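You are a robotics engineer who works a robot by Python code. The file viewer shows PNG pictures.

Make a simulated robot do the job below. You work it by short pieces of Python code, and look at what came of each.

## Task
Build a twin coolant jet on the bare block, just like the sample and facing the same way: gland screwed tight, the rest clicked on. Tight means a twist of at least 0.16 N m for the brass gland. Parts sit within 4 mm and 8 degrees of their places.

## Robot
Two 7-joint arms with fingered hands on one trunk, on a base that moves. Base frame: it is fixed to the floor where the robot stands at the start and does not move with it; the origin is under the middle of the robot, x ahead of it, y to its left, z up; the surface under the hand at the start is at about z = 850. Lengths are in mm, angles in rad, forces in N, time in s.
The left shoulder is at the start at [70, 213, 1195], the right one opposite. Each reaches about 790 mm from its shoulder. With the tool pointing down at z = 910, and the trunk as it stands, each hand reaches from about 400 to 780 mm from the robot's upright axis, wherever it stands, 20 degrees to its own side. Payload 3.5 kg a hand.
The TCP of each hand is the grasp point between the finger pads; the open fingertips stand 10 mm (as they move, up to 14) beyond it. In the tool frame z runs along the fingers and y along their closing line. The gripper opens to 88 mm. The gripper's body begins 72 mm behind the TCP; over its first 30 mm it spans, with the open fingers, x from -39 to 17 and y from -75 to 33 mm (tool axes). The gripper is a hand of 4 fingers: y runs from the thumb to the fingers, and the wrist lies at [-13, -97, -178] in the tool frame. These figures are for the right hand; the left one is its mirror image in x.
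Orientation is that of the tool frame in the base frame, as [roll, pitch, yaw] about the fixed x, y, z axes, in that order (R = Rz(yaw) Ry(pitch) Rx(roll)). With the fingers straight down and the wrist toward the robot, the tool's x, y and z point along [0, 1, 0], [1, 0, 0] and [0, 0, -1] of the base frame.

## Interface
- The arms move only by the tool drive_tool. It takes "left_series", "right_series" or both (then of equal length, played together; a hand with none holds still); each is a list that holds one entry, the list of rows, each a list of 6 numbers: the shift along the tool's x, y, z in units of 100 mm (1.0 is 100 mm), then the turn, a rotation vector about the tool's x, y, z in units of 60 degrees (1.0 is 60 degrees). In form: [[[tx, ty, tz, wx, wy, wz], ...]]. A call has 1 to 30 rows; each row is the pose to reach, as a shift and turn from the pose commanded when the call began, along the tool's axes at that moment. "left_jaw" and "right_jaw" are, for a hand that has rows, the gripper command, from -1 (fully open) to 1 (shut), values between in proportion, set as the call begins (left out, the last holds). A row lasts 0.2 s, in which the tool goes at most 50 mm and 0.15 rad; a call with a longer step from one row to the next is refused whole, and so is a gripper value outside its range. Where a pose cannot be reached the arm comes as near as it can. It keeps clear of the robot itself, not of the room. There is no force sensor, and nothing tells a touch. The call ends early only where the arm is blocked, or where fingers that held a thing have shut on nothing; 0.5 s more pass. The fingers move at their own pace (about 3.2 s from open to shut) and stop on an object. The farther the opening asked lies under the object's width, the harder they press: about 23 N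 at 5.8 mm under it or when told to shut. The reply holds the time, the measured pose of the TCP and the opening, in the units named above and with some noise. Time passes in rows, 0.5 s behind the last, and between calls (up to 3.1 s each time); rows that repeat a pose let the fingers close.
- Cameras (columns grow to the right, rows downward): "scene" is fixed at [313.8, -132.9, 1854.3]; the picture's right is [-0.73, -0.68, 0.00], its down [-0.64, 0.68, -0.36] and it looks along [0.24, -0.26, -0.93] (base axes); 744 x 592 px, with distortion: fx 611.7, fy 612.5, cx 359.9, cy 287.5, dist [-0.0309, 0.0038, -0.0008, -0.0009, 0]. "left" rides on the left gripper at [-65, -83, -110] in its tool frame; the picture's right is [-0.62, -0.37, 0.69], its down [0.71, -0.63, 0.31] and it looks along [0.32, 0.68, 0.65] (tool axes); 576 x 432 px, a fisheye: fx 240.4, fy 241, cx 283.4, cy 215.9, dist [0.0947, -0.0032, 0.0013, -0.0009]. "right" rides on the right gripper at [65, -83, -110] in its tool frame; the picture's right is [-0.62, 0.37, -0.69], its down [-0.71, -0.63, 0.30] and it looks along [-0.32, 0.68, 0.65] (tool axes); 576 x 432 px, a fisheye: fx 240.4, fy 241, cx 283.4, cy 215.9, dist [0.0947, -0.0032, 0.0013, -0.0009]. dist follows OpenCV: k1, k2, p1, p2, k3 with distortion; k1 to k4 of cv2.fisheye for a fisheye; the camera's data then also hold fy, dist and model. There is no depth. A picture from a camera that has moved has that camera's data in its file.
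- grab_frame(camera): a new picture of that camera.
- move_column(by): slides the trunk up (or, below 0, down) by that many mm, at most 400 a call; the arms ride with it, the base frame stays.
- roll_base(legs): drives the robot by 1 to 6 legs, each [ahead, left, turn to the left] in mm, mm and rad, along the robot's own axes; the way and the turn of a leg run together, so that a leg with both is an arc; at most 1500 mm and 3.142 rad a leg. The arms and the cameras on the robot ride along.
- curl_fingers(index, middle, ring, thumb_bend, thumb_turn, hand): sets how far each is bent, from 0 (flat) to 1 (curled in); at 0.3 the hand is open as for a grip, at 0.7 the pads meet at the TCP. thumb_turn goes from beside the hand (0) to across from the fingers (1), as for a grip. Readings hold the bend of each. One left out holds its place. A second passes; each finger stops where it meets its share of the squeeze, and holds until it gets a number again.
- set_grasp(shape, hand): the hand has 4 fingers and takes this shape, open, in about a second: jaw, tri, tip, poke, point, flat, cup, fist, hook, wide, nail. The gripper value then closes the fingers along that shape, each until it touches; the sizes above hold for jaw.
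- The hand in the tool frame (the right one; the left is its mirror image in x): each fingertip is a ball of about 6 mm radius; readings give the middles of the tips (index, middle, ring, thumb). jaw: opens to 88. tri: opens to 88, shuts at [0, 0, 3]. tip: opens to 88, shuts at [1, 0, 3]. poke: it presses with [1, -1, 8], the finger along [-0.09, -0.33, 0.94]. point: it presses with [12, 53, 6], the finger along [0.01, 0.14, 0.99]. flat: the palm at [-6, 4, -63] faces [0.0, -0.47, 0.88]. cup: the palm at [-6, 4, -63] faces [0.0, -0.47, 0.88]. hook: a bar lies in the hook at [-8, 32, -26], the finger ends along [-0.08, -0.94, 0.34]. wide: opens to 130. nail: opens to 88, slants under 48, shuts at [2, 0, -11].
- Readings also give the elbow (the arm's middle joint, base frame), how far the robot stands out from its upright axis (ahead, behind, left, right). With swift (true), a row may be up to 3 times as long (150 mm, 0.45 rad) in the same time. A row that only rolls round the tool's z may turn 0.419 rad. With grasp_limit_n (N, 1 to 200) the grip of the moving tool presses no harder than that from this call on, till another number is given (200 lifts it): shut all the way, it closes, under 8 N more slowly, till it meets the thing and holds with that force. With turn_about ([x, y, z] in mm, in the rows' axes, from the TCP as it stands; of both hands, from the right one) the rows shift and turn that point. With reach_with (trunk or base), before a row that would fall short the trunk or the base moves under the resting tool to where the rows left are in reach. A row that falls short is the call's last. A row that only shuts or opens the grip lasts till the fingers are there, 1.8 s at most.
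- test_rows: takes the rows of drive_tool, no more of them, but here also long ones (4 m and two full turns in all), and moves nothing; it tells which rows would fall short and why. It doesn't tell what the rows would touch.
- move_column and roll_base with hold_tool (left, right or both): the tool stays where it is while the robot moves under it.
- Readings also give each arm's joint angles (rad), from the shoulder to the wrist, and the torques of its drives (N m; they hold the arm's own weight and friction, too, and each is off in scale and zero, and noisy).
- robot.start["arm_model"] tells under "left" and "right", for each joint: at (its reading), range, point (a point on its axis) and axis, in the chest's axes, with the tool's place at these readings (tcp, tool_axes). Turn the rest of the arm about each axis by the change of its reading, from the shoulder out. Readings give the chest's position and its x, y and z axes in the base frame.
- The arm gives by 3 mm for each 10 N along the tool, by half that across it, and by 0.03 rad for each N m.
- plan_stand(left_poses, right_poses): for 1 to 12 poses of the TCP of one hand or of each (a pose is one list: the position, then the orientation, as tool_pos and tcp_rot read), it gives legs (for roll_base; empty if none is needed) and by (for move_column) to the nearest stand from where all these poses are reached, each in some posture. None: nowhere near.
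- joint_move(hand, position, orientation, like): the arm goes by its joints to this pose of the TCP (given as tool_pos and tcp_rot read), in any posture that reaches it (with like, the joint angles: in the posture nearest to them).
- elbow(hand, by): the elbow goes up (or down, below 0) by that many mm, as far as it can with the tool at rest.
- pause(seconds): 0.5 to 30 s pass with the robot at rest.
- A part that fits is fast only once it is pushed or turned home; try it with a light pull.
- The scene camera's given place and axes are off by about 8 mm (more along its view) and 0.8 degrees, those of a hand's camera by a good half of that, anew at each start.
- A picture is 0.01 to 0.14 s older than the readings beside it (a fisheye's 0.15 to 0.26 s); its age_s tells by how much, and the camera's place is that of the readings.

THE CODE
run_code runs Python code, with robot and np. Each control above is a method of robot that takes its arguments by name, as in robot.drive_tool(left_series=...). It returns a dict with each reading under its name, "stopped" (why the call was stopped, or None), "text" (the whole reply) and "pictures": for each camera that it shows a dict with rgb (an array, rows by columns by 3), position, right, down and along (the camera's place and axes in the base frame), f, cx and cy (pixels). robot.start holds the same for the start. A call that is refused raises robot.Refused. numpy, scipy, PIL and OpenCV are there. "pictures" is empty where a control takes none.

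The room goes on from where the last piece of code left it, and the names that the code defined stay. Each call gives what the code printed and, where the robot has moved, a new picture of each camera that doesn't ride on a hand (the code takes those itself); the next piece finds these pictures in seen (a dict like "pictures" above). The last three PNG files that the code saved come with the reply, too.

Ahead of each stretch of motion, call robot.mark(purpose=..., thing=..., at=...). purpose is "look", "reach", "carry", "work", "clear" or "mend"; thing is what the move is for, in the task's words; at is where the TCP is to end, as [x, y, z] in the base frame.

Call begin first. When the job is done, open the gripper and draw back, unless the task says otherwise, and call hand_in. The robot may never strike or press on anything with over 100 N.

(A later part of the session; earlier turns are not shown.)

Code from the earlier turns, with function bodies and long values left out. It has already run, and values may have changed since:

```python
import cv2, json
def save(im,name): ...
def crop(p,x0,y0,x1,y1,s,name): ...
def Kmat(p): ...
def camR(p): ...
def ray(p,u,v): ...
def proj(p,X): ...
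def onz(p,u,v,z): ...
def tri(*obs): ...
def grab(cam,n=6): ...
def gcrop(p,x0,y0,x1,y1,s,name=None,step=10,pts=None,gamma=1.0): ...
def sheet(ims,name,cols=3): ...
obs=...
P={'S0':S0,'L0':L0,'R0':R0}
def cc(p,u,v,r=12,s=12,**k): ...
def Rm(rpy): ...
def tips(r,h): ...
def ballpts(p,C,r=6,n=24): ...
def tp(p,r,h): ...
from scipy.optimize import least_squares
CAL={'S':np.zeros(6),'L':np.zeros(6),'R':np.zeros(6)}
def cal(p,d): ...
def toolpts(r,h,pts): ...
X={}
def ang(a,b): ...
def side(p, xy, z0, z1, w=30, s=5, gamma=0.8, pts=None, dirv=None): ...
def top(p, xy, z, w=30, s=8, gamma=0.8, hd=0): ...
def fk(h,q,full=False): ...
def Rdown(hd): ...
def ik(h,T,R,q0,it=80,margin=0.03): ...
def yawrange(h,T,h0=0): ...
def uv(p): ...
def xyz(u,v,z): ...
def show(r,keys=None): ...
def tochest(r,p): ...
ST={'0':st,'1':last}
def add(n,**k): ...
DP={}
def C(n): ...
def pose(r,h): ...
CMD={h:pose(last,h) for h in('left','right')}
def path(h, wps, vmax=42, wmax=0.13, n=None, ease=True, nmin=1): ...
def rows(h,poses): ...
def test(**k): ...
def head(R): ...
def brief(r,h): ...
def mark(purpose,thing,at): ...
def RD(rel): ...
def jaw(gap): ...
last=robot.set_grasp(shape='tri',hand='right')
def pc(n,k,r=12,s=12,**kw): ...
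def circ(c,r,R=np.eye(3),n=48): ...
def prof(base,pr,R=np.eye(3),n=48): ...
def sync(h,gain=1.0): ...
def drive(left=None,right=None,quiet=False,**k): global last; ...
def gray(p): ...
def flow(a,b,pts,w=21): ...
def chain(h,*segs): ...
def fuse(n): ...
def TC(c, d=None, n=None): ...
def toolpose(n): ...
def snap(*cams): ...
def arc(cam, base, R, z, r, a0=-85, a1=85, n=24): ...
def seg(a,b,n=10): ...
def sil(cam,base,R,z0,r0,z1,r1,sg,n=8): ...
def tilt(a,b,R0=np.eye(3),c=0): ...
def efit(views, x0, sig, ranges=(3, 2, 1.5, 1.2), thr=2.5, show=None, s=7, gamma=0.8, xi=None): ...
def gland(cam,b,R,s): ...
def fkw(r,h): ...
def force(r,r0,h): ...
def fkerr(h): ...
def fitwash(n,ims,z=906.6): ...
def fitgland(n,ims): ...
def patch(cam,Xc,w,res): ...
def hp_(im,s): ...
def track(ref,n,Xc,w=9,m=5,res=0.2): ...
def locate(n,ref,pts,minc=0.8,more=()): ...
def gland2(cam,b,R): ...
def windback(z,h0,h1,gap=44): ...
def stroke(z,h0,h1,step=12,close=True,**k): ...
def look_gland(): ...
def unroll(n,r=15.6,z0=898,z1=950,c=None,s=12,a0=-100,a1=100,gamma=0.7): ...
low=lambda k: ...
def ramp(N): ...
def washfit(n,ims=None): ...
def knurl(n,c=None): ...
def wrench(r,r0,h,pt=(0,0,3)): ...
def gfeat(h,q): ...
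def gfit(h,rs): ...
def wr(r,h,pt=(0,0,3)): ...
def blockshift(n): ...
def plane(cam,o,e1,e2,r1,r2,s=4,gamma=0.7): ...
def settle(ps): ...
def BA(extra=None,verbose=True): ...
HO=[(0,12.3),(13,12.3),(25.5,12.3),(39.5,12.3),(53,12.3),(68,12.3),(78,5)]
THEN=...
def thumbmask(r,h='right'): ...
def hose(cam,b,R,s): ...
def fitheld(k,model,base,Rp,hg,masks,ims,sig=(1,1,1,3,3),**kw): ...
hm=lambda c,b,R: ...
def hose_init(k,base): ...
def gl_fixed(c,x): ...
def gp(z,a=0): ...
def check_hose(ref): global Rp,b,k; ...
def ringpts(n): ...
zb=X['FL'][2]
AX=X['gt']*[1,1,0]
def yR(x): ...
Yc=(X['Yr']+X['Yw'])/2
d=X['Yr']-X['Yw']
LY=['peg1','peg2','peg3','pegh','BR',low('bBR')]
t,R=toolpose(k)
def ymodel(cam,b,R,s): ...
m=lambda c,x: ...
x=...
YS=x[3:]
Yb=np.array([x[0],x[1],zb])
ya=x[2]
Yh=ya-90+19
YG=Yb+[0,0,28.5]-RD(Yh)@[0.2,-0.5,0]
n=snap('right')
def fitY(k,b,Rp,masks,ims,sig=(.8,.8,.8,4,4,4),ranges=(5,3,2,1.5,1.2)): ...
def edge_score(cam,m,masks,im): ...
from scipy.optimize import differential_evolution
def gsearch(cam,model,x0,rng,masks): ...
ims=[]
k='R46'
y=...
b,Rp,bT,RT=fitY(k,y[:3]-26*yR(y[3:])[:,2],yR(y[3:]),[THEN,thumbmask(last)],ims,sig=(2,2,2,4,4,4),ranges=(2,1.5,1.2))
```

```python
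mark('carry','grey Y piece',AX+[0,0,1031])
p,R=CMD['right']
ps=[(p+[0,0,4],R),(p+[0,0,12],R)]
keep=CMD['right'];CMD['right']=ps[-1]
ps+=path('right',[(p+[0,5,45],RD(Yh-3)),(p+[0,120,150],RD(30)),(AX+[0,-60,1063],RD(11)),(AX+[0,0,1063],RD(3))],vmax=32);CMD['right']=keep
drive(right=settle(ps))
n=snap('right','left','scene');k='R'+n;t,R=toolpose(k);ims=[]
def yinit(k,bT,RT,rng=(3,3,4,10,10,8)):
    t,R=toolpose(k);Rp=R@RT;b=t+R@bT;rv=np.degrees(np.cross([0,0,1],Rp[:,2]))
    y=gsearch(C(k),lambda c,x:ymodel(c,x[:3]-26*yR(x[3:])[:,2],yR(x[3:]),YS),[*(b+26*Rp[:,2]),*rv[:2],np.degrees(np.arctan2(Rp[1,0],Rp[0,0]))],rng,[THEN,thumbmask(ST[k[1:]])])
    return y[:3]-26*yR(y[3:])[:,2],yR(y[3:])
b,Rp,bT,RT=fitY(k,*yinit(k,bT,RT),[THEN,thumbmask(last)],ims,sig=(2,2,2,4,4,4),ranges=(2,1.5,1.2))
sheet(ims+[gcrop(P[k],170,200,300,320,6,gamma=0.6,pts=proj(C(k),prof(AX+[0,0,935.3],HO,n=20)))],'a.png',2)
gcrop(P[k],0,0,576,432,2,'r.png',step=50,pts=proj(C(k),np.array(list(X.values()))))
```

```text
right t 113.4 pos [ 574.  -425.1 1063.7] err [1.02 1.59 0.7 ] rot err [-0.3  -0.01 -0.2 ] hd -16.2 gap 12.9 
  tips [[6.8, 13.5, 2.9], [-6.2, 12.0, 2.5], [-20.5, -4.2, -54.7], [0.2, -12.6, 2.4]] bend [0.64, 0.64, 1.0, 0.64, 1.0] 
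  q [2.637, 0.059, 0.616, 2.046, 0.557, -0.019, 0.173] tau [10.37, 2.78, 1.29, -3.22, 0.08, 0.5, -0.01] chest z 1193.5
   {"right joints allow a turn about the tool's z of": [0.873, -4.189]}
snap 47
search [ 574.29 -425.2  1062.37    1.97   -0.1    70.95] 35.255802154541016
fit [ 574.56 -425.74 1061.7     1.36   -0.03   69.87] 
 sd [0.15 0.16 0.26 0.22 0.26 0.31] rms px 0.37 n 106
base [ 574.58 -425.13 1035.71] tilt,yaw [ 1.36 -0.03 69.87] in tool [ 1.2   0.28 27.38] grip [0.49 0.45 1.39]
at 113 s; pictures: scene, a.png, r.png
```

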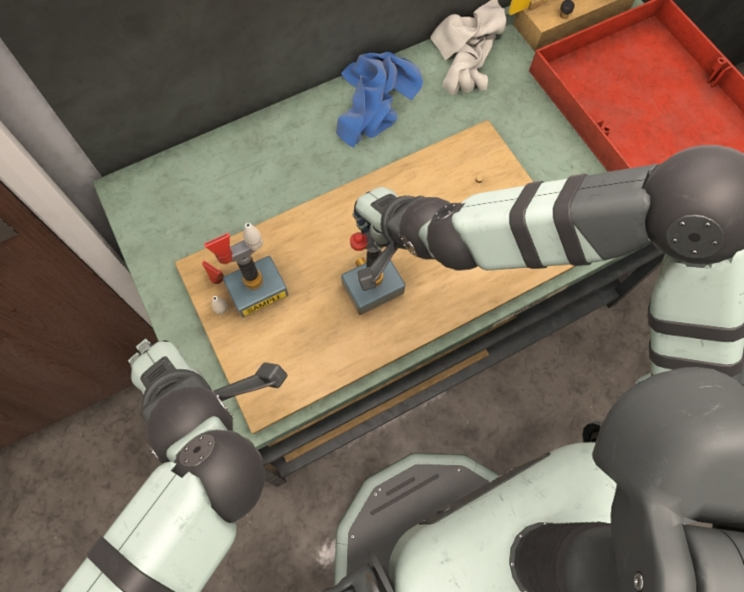

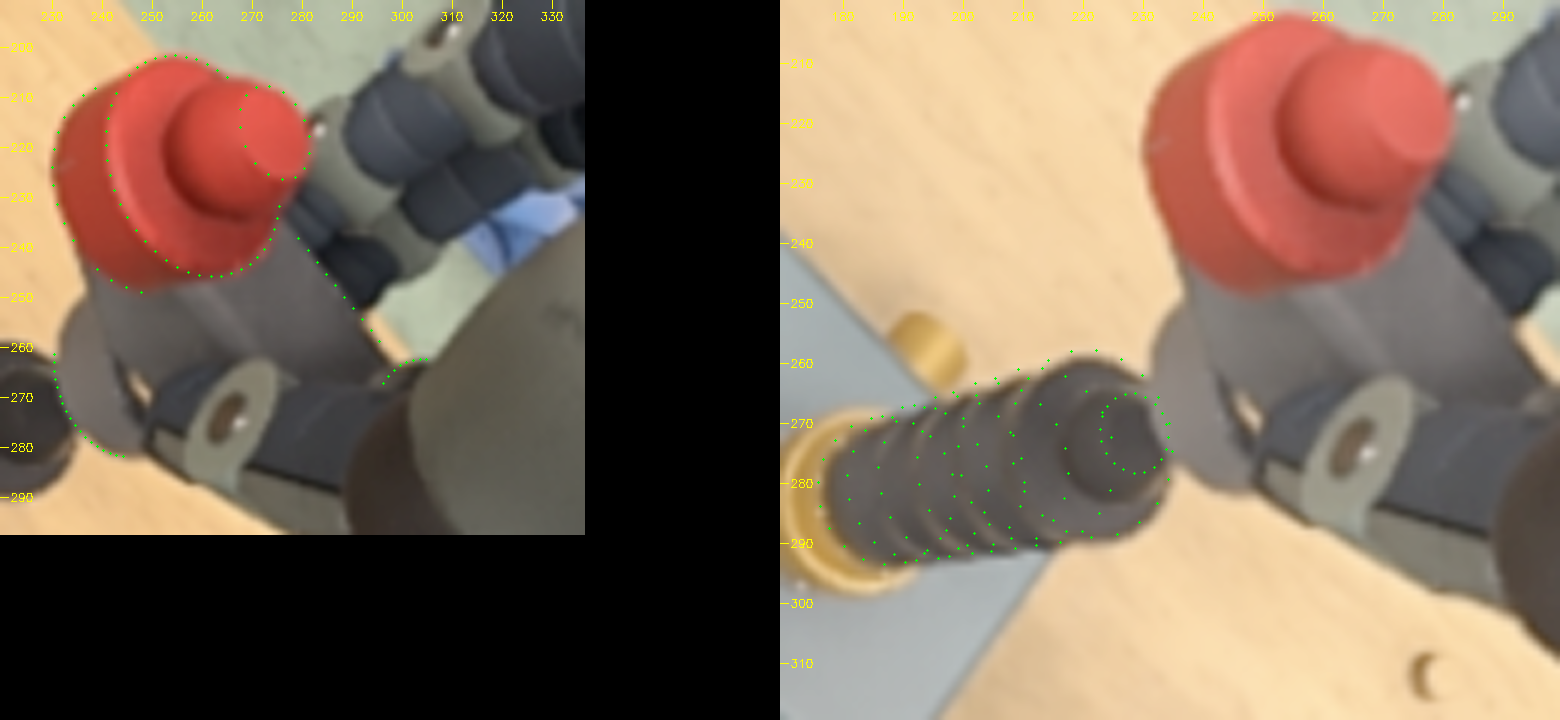

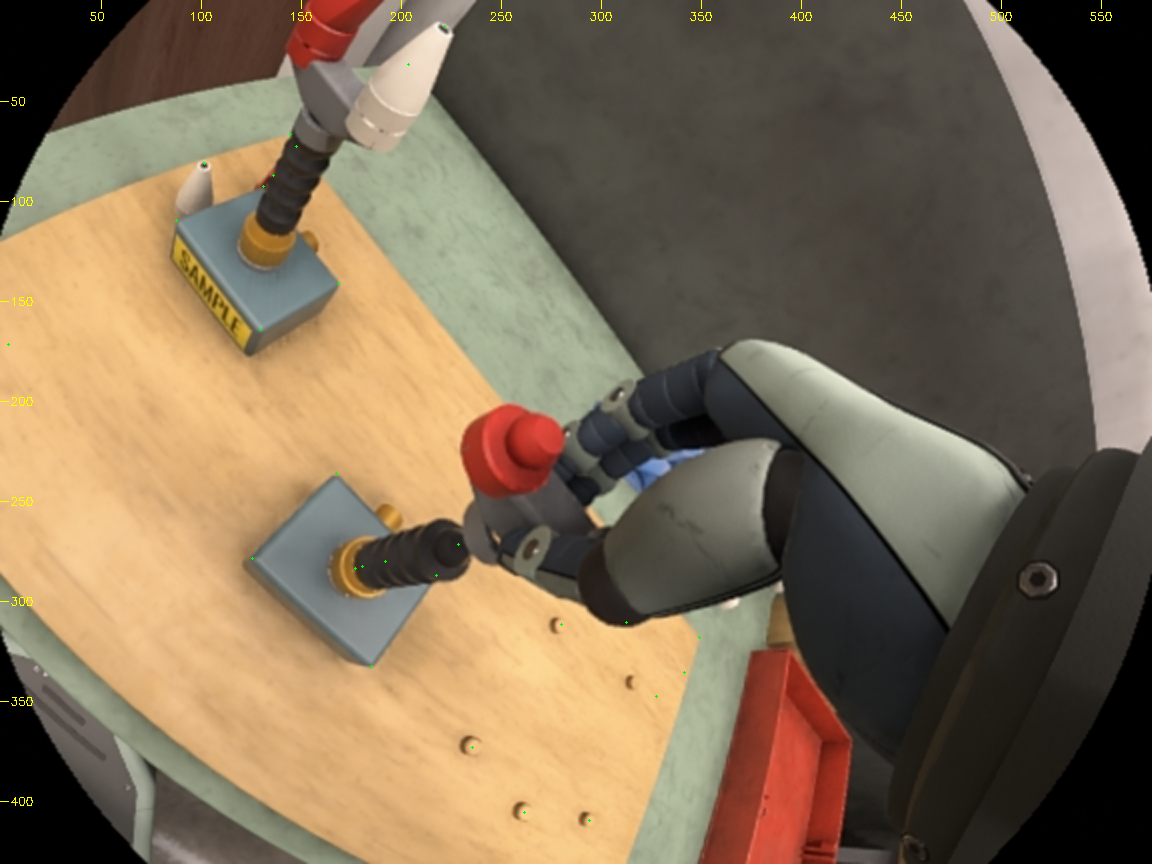

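```python
def locate2(n,pairs,minc=0.75):
    pts=[(ref,X[p] if isinstance(p,str) else np.array(p)) for ref,ps in pairs for p in ps]
    for it in range(2):
        M=[(p,*track(ref,n,p,w=11)) for ref,p in pts];cs=[round(float(m[2]),2) for m in M];M=[m for m in M if m[2]>minc]
        W=np.array([m[0] for m in M]);q=np.array([m[1] for m in M])
        f=lambda d:np.concatenate([(proj(cal(P[n],CAL[n[0]]+d),W)-q).ravel()/0.3,d/[.9,.9,.9,.13,.13,.13]])
        r=least_squares(f,np.zeros(6),loss='soft_l1');DP[n]=r.x
    print(n,'ncc',cs,'DP',r.x,'res',0.3*np.linalg.norm(r.fun[:-6].reshape(-1,2),axis=1),'tool',toolpose(n)[0])
locate2('R47',[('R0',['peg1','sw','w','sFR','sBR','bFL','bBL','bFR']),('R22',['bFL','bBL','bFR','sFR','sBR']),('S44',['peg2','peg3','pegh'])])
ims=[];YM=[(229,262),(232,252),(260,240),(260,285),(240,284),(232,276)]
def hosefix(c,x):
    I=np.eye(3);b=[x[0],x[1],x[2]];o=[]
    for h in (25.4,39.6,53.5,67.6): o+=[arc(c,b,I,h,12.39,78,100,4),arc(c,b,I,h,12.39,-100,-78,4)]
    return o+[arc(c,b,I,67.6,12.39,100,150,10),arc(c,b,I,67.6,12.39,-150,-100,10)]
hx=efit([(C('R47'),hosefix,[YM])],[*AX[:2],X['gt'][2]-11.1],[2,2,0.1],show=ims,gamma=0.6);print(AX)
t,R=toolpose('R47');print('cmd err',t-CMD['right'][0]);CMD['right']=(t,R)
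d=(X['srL']+X['srR'])/2-X['sw'];print('sample dir',np.degrees(np.arctan2(d[1],d[0])),[ang(a,b)[0] for a,b in [('sFR','sFL'),('bFR','bFL'),('bBR','bBL')]])
TG=(hx*[1,1,0]+AX)/2;OFF=np.zeros(3);Rt=yR([0,0,71])@RT.T
drive(right=settle(path('right',[gp(1025),gp(1017)],vmax=7)))
LY2=['peg1','peg2','peg3','pegh','w','sFR','sBR','bFL','bBL','bFR']
def check_Y(ref,search=False):
    global b,Rp,k,bT2,RT2
    n=snap('right');k='R'+n;ims=[]
    locate2(k,[(ref,LY2)]);t,R=toolpose(k)
    b,Rp,bT2,RT2=fitY(k,*(yinit(k,bT,RT) if search else (t+R@bT,R@RT)),[THEN,thumbmask(last)],ims,sig=(1,1,1,4,4,4),ranges=(2.5,1.5,1.2))
    print('off',b-TG,'cmd err',t-CMD['right'][0],'F',wr(last,'right',(0,0,22)))
    gcrop(P[k],185,190,325,305,7,'a.png',gamma=0.6,pts=proj(C(k),np.vstack([a for a,_ in ymodel(C(k),b,Rp,YS)])))
check_Y('R47')
```

```text
R47 ncc [0.61, 0.67, 0.63, 0.75, 0.81, 0.54, 0.72, 0.49, 0.65, 0.89, 0.9, 0.65, 0.94, 0.79, 0.66, 0.9] DP [-0.23 -1.49 -1.22 -0.22  0.1   0.02] res [0.11 0.21 1.02 0.41 0.6  0.26] tool [ 574.01 -424.95 1064.24]
fit [ 572.67 -427.07  935.34] 
 sd [0.13 0.17 0.1 ] rms px 0.16 n 49
[ 572.98 -426.69    0.  ]
cmd err [1.03 1.74 1.24]
sample dir 70.51283412262705 [np.float64(71.3), np.float64(70.8), np.float64(70.8)]
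right t 114.4 pos [ 571.  -428.6 1042.8] err [-1.27 -1.4  -1.6 ] rot err [ 0.39 -0.17  0.03] hd -15.0 gap 12.9 
  tips [[6.8, 13.5, 2.9], [-6.2, 12.0, 2.5], [-20.5, -4.2, -54.7], [0.2, -12.6, 2.4]] bend [0.64, 0.64, 1.0, 0.64, 1.0] 
  q [2.594, 0.047, 0.597, 2.07, 0.543, 0.056, 0.164] tau [11.74, 2.67, 1.02, -3.53, 0.13, 0.35, -0.02] chest z 1193.5
   {"right joints allow a turn about the tool's z of": [0.873, -4.189]}
snap 48
R48 ncc [0.98, 0.98, 0.95, 0.98, 0.94, 0.94, 0.96, 0.94, 0.96, 0.97] DP [ 0.62 -1.18 -1.09 -0.16  0.05  0.  ] res [0.13 0.17 0.2  0.09 0.15 0.27 0.14 0.46 0.05 0.05] tool [ 570.81 -427.88 1042.89]
fit [ 571.26 -427.53 1041.59    0.31    0.05   70.81] 
 sd [0.15 0.15 0.24 0.2  0.26 0.3 ] rms px 0.34 n 106
base [ 571.23 -427.39 1015.59] tilt,yaw [ 0.31  0.05 70.81] in tool [ 1.13  0.12 27.29] grip [0.48 0.33 1.29]
off [  -1.59   -0.51 1015.59] cmd err [-1.46 -0.68 -1.51] F [-0.81 -0.74  1.81  0.02  0.01  0.04]
at 114 s; pictures: scene, a.png
```

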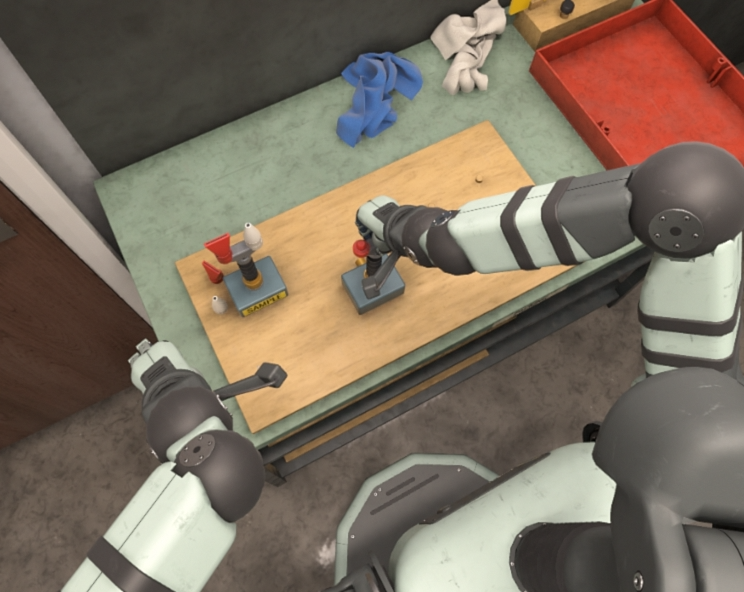

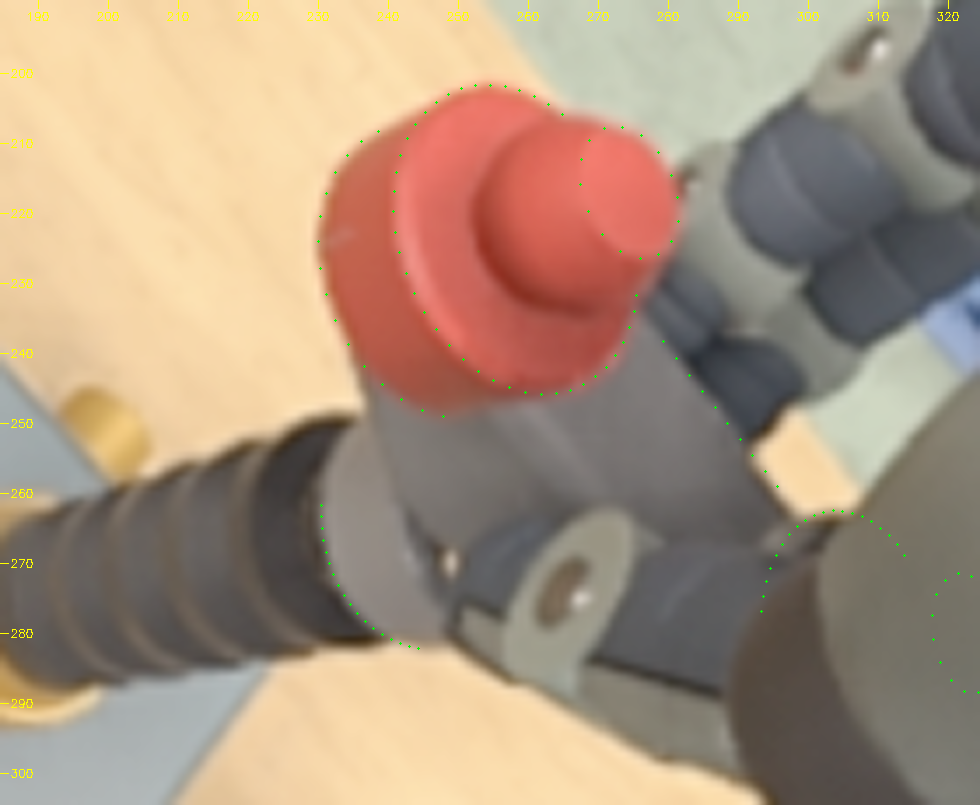

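```python
CMD['right']=(toolpose('R48')[0],CMD['right'][1]);bT=bT2
drive(right=[gp(z) for z in (1015.3,1013.5,1011,1009,1008,1008)])
check_Y('R48')
```

```text
right t 115.7 pos [ 572.4 -430.2 1036.6] err [-0.04 -3.02  1.29] rot err [ 0.46 -0.13  0.2 ] hd -14.8 gap 11.4 
  tips [[8.5, 12.5, 2.6], [-4.3, 12.3, 2.7], [-20.5, -4.2, -54.7], [-0.9, -12.5, 2.4]] bend [0.64, 0.63, 1.0, 0.64, 1.0] 
  q [2.573, 0.042, 0.59, 2.065, 0.539, 0.073, 0.164] tau [11.14, 2.02, 1.3, -3.7, 0.21, 0.55, 0.04] chest z 1193.5
   {"right joints allow a turn about the tool's z of": [0.873, -4.189]}
snap 49
R49 ncc [0.99, 0.97, 0.96, 0.98, 0.97, 0.98, 0.98, 0.97, 0.98, 0.98] DP [-0.15 -1.4  -1.38 -0.17  0.05  0.1 ] res [0.03 0.11 0.11 0.08 0.13 0.13 0.03 0.22 0.01 0.01] tool [ 572.93 -428.5  1036.87]
fit [ 572.85 -427.61 1036.09    1.42    2.12   74.46] 
 sd [0.21 0.23 0.35 0.31 0.4  0.4 ] rms px 0.56 n 91
base [ 571.89 -426.96 1010.12] tilt,yaw [ 1.42  2.12 74.46] in tool [ 1.71 -1.57 26.71] grip [ 0.85 -0.31  0.76]
off [  -0.93   -0.08 1010.12] cmd err [ 0.48 -1.32  1.56] F [ 0.88 -0.77  0.22 -0.    0.01 -0.02]
at 116 s; pictures: scene, a.png
```

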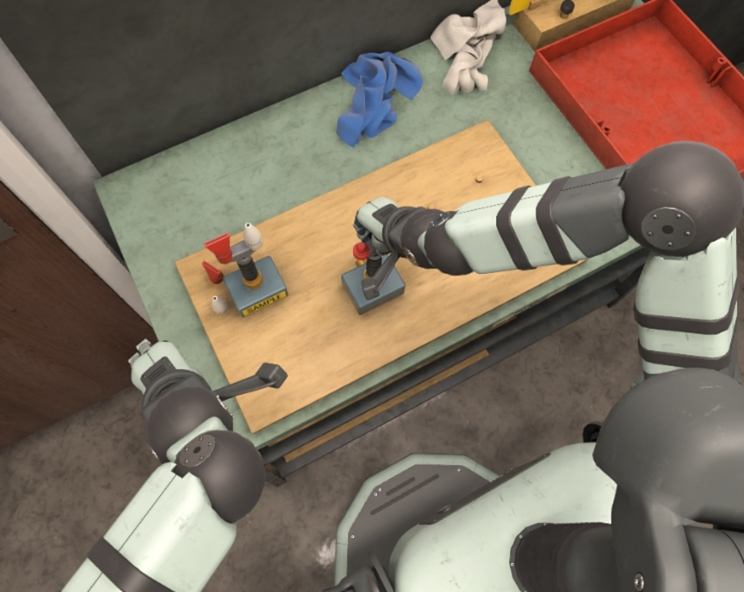

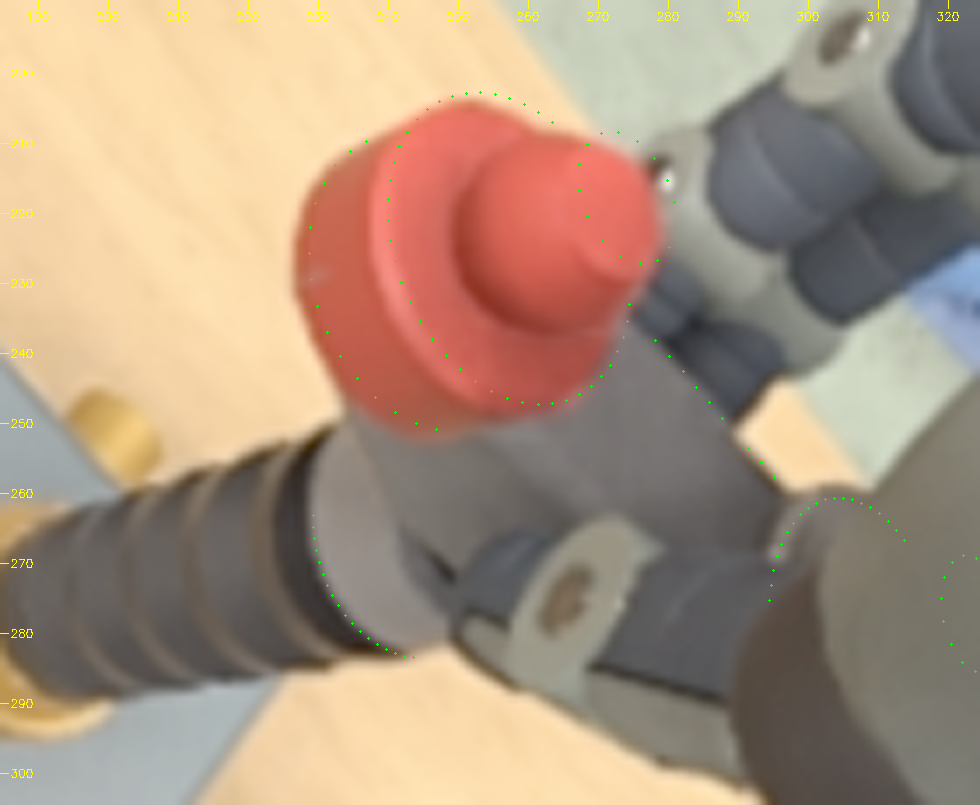

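```python
ims=[];k='R49'
b,Rp,bT2,RT2=fitY(k,*yinit(k,bT,RT),[THEN,thumbmask(last)],ims,sig=(2,2,2,4,4,4),ranges=(2,1.5,1.2));print(b-TG)
Sx=grab('scene')
sheet(ims+[gcrop(Sx,335,215,395,285,9,gamma=0.7,pts=proj(C('S0'),np.vstack([circ(b+Rp@[24,0,49.5],5,Rp,12),circ(b+Rp@[24,0,37.4],12.4,Rp,24)])))],'a.png',2)
```

```text
search [ 572.8  -426.18 1036.39    2.53    0.2    78.4 ] 36.78929138183594
fit [ 573.22 -427.15 1035.64    1.37    1.14   78.12] 
 sd [0.14 0.15 0.24 0.19 0.25 0.25] rms px 0.29 n 110
base [ 572.7  -426.53 1009.66] tilt,yaw [ 1.37  1.14 78.12] in tool [ 2.35 -0.91 27.17] grip [ 1.4  -0.07  1.2 ]
[  -0.12    0.35 1009.66]
at 116 s; pictures: a.png
```

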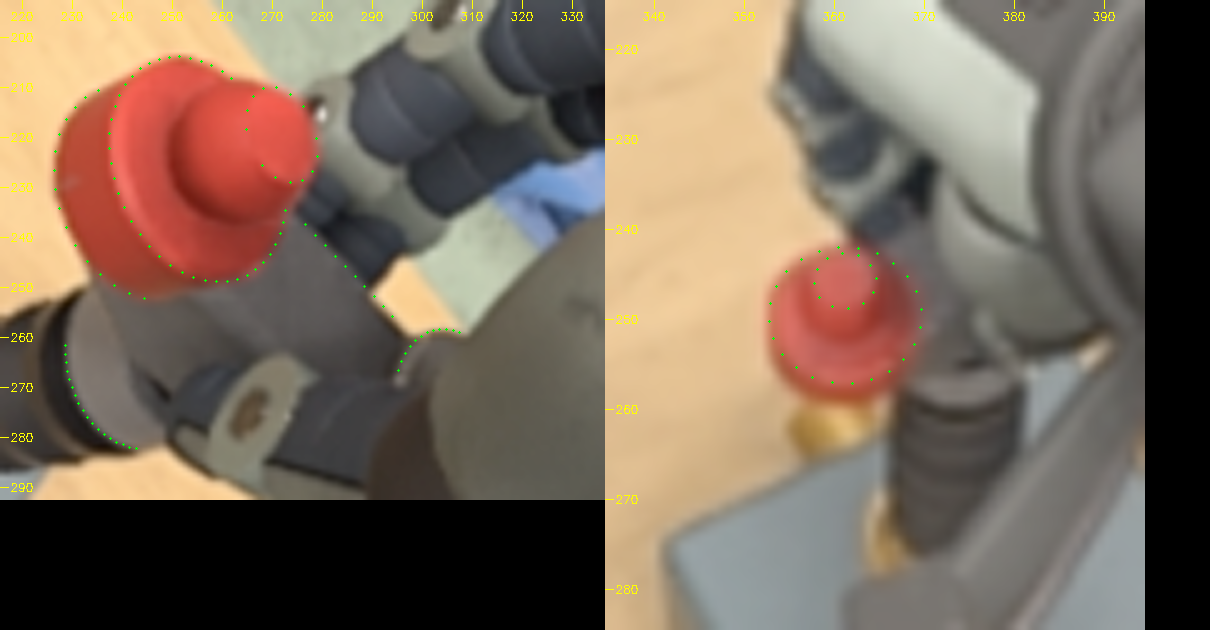

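```python
t,R=toolpose('R49');CMD['right']=(t,CMD['right'][1]);bT=bT2;RT=RT2
Rt=tilt(0,0,tilt(-1.0,-0.8,Rt),-6.3)
drive(right=settle(path('right',[gp(1008.5),gp(1006.5)],vmax=2,wmax=0.05)))
check_Y('R49',True)
```

```text
right t 116.9 pos [ 572.  -429.2 1033.9] err [-0.6  -1.07  0.15] rot err [ 0.51 -0.21  0.18] hd -21.1 gap 11.1 
  tips [[8.4, 12.7, 3.2], [-4.0, 11.8, 3.2], [-20.5, -4.2, -54.7], [2.0, -13.1, 3.4]] bend [0.63, 0.64, 1.0, 0.64, 1.0] 
  q [2.571, -0.028, 0.614, 2.058, 0.618, 0.063, 0.314] tau [11.07, 2.67, 1.22, -3.08, 0.1, 0.59, 0.03] chest z 1193.6
   {"right joints allow a turn about the tool's z of": [0.698, -4.014]}
snap 50
R50 ncc [0.98, 0.97, 0.98, 0.45, 0.97, 0.96, 0.97, 0.89, 0.97, 0.96] DP [ 0.63 -0.76 -2.16 -0.11  0.07  0.05] res [0.15 0.12 0.11 0.04 0.14 0.17 0.2  0.17 0.22] tool [ 571.84 -427.83 1034.29]
search [ 572.49 -425.65 1033.08    0.08   -0.04   69.  ] 36.446685791015625
fit [ 572.54 -426.4  1032.67   -0.9     1.11   68.2 ] 
 sd [0.13 0.16 0.23 0.2  0.26 0.26] rms px 0.30 n 109
base [ 572.04 -426.81 1006.68] tilt,yaw [-0.9   1.11 68.2 ] in tool [ 1.91 -0.85 27.55] grip [1.64 0.09 1.56]
off [  -0.78    0.08 1006.68] cmd err [-0.75  0.3   0.53] F [ 1.12 -0.23 -0.56  0.   -0.01  0.03]
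at 117 s; pictures: scene, a.png
```

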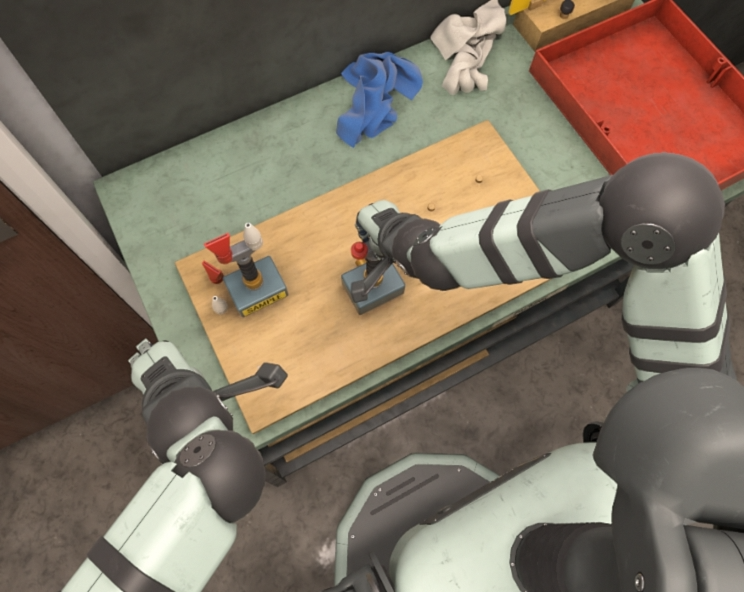

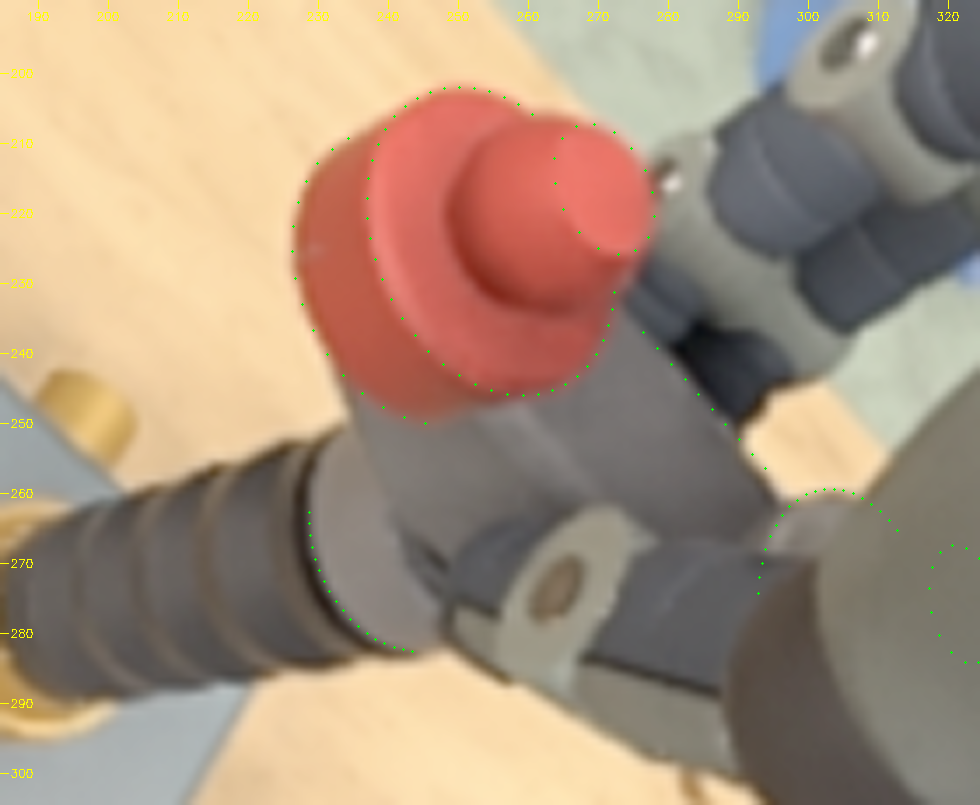

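```python
mark('work','grey Y piece',gp(1003)[0])
bT=bT2;RT=RT2;OFF=np.array([0.5,0,0]);Rt=tilt(0,0,tilt(0.4,-0.6,Rt),2.4)
drive(right=[gp(z) for z in (1005.5,1004,1003.8)])
check_Y('R50',True)
```

```text
right t 117.8 pos [ 572.7 -428.7 1031.5] err [-0.25 -0.81  0.1 ] rot err [ 0.16 -0.29  0.44] hd -18.5 gap 11.2 
  tips [[8.4, 12.7, 3.2], [-4.8, 12.0, 3.4], [-20.5, -4.2, -54.7], [3.5, -12.9, 2.5]] bend [0.63, 0.65, 1.0, 0.64, 1.0] 
  q [2.559, 0.007, 0.618, 2.072, 0.607, 0.106, 0.26] tau [10.06, 1.85, 1.81, -3.29, -0.2, 0.57, 0.12] chest z 1194.5
   {"right joints allow a turn about the tool's z of": [0.698, -4.014]}
snap 51
R51 ncc [0.98, 0.98, 0.97, 0.27, 0.97, 0.98, 0.97, 0.95, 0.97, 0.97] DP [ 1.03  0.04 -1.39 -0.13  0.04  0.09] res [0.08 0.06 0.04 0.11 0.2  0.21 0.27 0.2  0.15] tool [ 572.03 -428.39 1032.64]
search [ 572.12 -425.64 1032.63   -0.72    1.01   68.24] 36.369449615478516
fit [ 572.38 -426.28 1031.55   -0.55    0.51   67.02] 
 sd [0.16 0.16 0.25 0.22 0.28 0.29] rms px 0.40 n 109
base [ 572.15 -426.53 1005.56] tilt,yaw [-0.55  0.51 67.02] in tool [ 2.49 -1.43 27.  ] grip [ 2.14 -0.38  1.02]
off [  -0.68    0.35 1005.56] cmd err [-0.92 -0.5   1.24] F [ 2.31  0.63 -2.54 -0.01  0.   -0.04]
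at 118 s; pictures: scene, a.png
```

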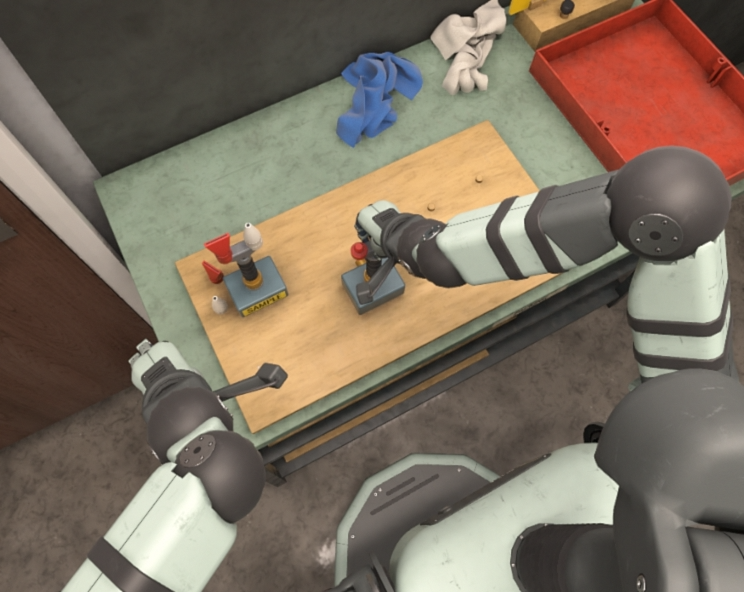

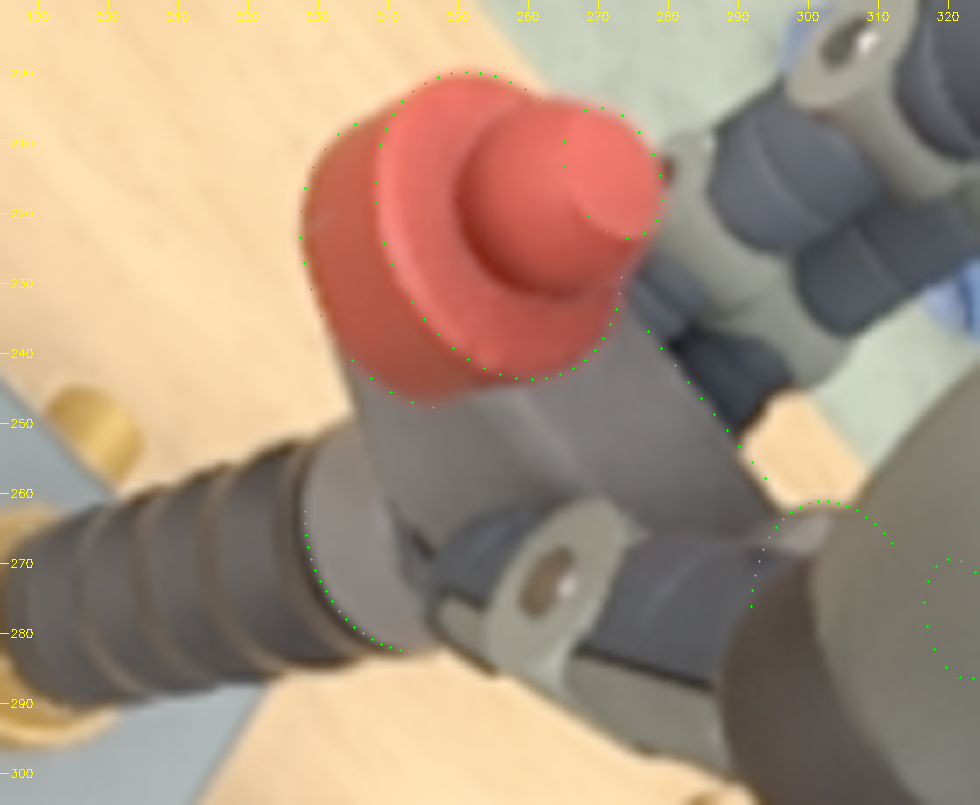

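```python
OFF=np.array([0.0,-0.2,0]);Rt=tilt(0,0,Rt,4.0)
drive(right=[gp(1003.8,-2),gp(1003.8),gp(1003.8)])
check_Y('R51',True)
```

```text
right t 118.8 pos [ 571.1 -428.9 1031.6] err [-1.42 -0.78  0.2 ] rot err [ 0.1  -0.14  0.27] hd -14.7 gap 11.1 
  tips [[8.4, 12.7, 3.2], [-3.0, 10.2, 2.7], [-20.5, -4.2, -54.7], [3.5, -12.5, 3.3]] bend [0.63, 0.65, 1.0, 0.64, 0.99] 
  q [2.557, 0.038, 0.602, 2.084, 0.564, 0.127, 0.175] tau [10.51, 2.22, 1.99, -3.0, -0.44, 0.68, 0.09] chest z 1194.5
   {"right joints allow a turn about the tool's z of": [0.698, -3.84]}
snap 52
R52 ncc [0.98, 0.97, 0.97, 0.74, 0.97, 0.97, 0.98, 0.94, 0.98, 0.97] DP [-0.07 -0.69 -0.61 -0.09  0.01  0.04] res [0.01 0.15 0.01 0.1  0.04 0.03 0.31 0.02 0.19] tool [ 572.05 -428.9  1031.57]
search [ 572.28 -426.12 1030.58    0.05    0.6    68.24] 35.54393768310547
fit [ 572.21 -426.33 1030.48   -0.66    0.43   66.8 ] 
 sd [0.15 0.15 0.24 0.22 0.28 0.3 ] rms px 0.34 n 106
base [ 572.01 -426.63 1004.48] tilt,yaw [-0.66  0.43 66.8 ] in tool [ 2.93 -1.49 26.98] grip [ 2.56 -0.54  1.  ]
off [  -0.81    0.25 1004.48] cmd err [-0.47 -0.79  0.17] F [ 2.42  1.02 -2.4   0.01 -0.01  0.03]
at 119 s; pictures: scene, a.png
```

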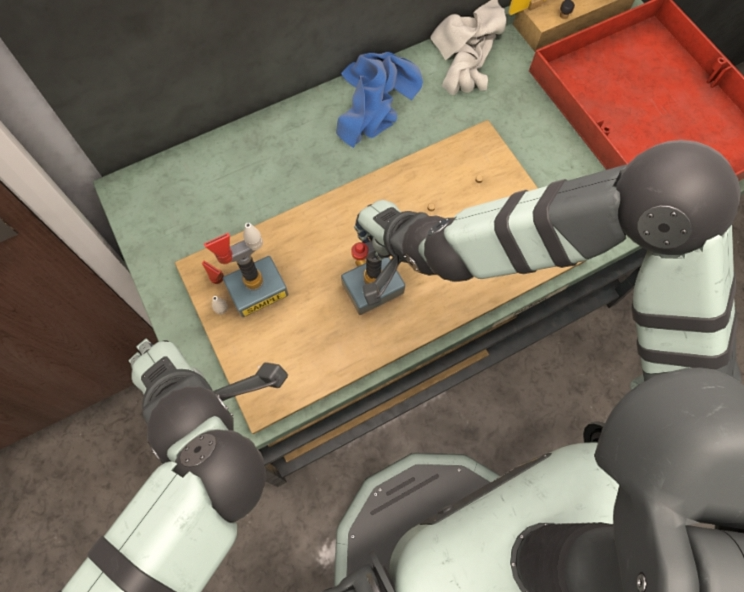

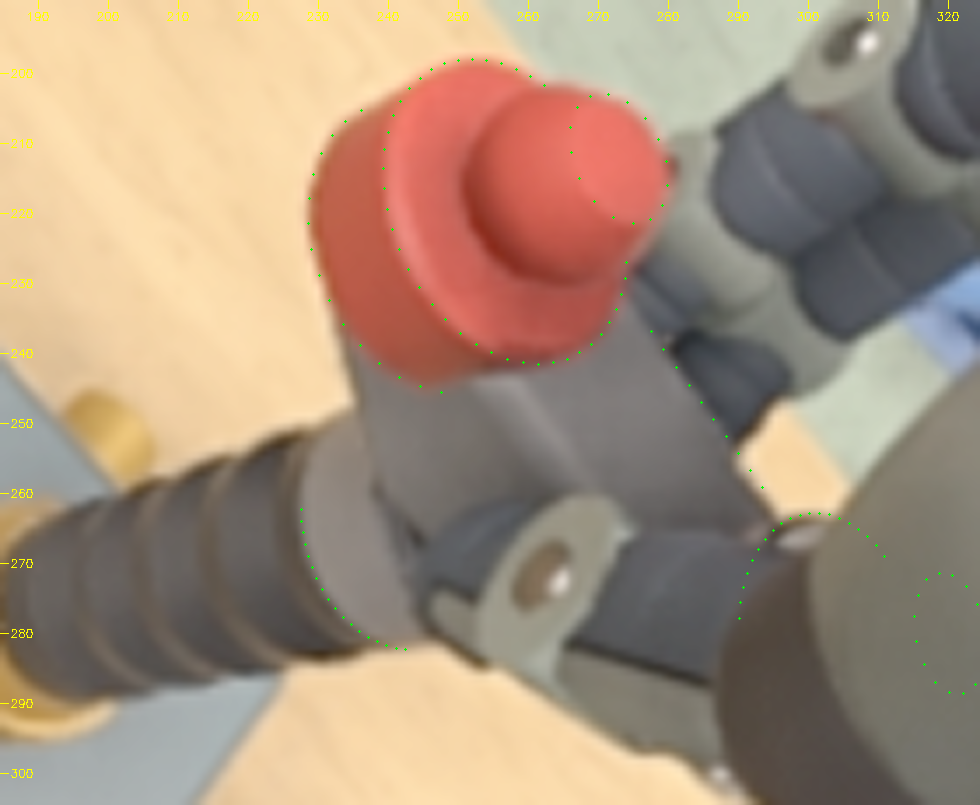

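```python
OFF=np.array([-0.5,-0.3,0])
drive(right=[gp(z) for z in (1006,1008,1008.2)])
check_Y('R52',True)
```

```text
right t 119.8 pos [ 571.8 -429.1 1033.4] err [-0.22 -0.88 -2.4 ] rot err [ 0.13 -0.03  0.27] hd -14.7 gap 11.3 
  tips [[8.9, 13.9, 3.4], [-8.8, 12.3, 4.2], [-20.5, -4.2, -54.7], [2.7, -12.2, 1.4]] bend [0.62, 0.64, 1.0, 0.65, 1.0] 
  q [2.562, 0.037, 0.604, 2.087, 0.564, 0.122, 0.176] tau [13.16, 2.48, 1.82, -5.53, 0.47, 1.52, 0.14] chest z 1195.2
   {"right joints allow a turn about the tool's z of": [0.698, -3.84]}
snap 53
R53 ncc [0.99, 0.97, 0.98, 0.98, 0.98, 0.98, 0.99, 0.98, 0.99, 0.99] DP [-0.25 -0.1  -0.72 -0.13 -0.02  0.06] res [0.01 0.01 0.13 0.11 0.   0.02 0.01 0.04 0.03 0.03] tool [ 571.27 -428.65 1032.43]
search [ 572.14 -426.26 1030.78    0.46    0.48   68.69] 35.519901275634766
fit [ 572.1  -426.68 1030.39   -0.44    0.35   66.91] 
 sd [0.15 0.15 0.24 0.22 0.27 0.3 ] rms px 0.31 n 107
base [ 571.94 -426.88 1004.39] tilt,yaw [-0.44  0.35 66.91] in tool [ 2.66 -0.65 27.96] grip [2.17 0.24 1.98]
off [  -0.88    0.   1004.39] cmd err [-0.75 -0.43 -3.38] F [ 3.46 -1.13  4.28 -0.01  0.   -0.07]
at 120 s; pictures: scene, a.png
```

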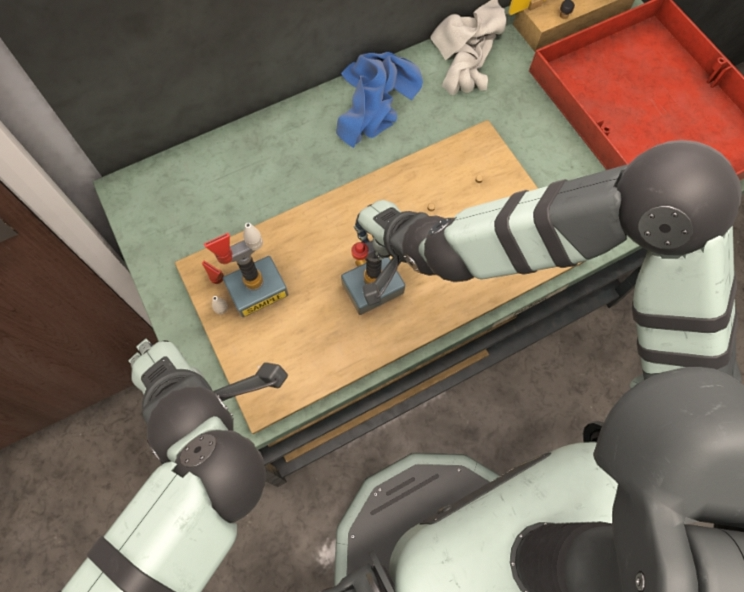

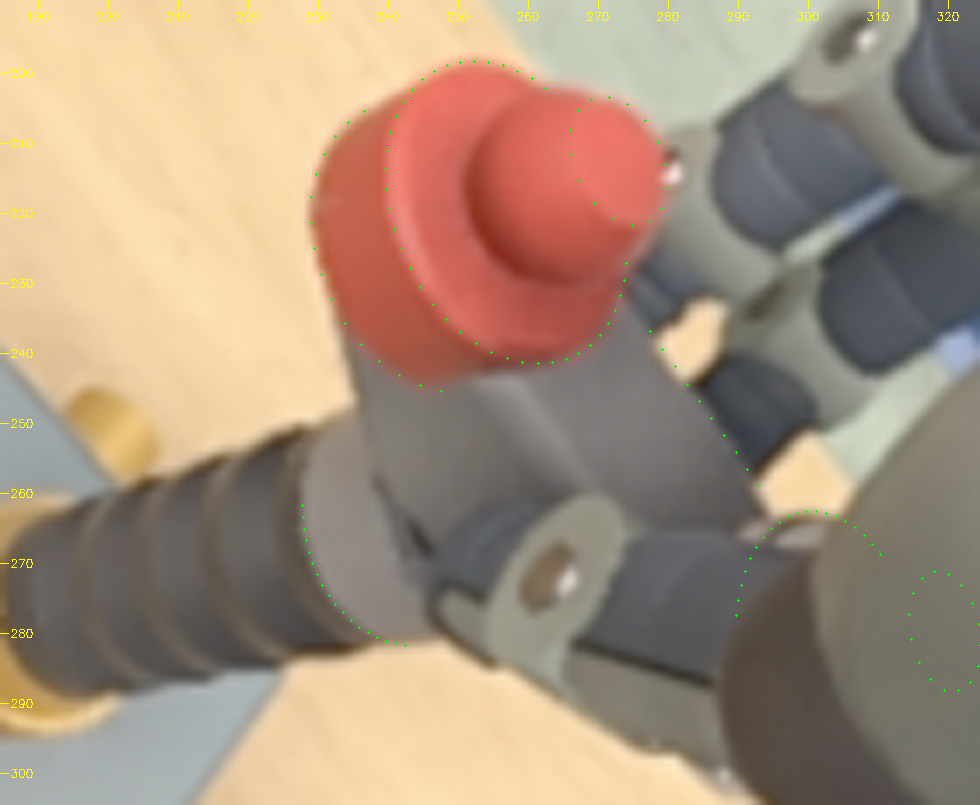

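```python
OFF=np.array([-1.2,-0.3,0])
drive(right=[gp(z) for z in (1005,1002,1000,999.8)])
check_Y('R53',True)
```

```text
right t 120.7 pos [ 571.5 -429.4 1030.1] err [ 0.18 -1.18  2.7 ] rot err [-0.04 -0.46  0.05] hd -14.9 gap 12.4 
  tips [[9.7, 14.3, 3.7], [-6.9, 12.0, 2.5], [-20.5, -4.2, -54.7], [2.7, -12.2, 1.4]] bend [0.62, 0.65, 1.0, 0.64, 1.0] 
  q [2.557, 0.033, 0.602, 2.087, 0.565, 0.136, 0.183] tau [8.5, 0.9, 1.78, -3.07, -0.47, 0.4, 0.05] chest z 1194.5
   {"right joints allow a turn about the tool's z of": [0.698, -3.84]}
snap 54
R54 ncc [0.98, 0.98, 0.98, 0.99, 0.95, 0.98, 0.99, 0.98, 0.99, 0.99] DP [ 0.66 -0.46 -1.24 -0.01  0.03  0.01] res [0.02 0.03 0.08 0.01 0.08 0.06 0.07 0.01 0.02 0.02] tool [ 570.99 -428.74 1031.2 ]
search [ 571.97 -426.9  1030.31   -1.35    0.66   66.53] 35.52982711791992
fit [ 572.11 -426.57 1030.14   -0.62    0.37   66.99] 
 sd [0.15 0.15 0.23 0.22 0.27 0.3 ] rms px 0.32 n 107
base [ 571.94 -426.85 1004.14] tilt,yaw [-0.62  0.37 66.99] in tool [ 2.81 -0.61 26.99] grip [2.42 0.49 1.02]
off [  -0.88    0.04 1004.14] cmd err [-0.34 -0.52  3.8 ] F [ 3.84  0.85 -6.6  -0.01  0.02  0.05]
at 121 s; pictures: scene, a.png
```

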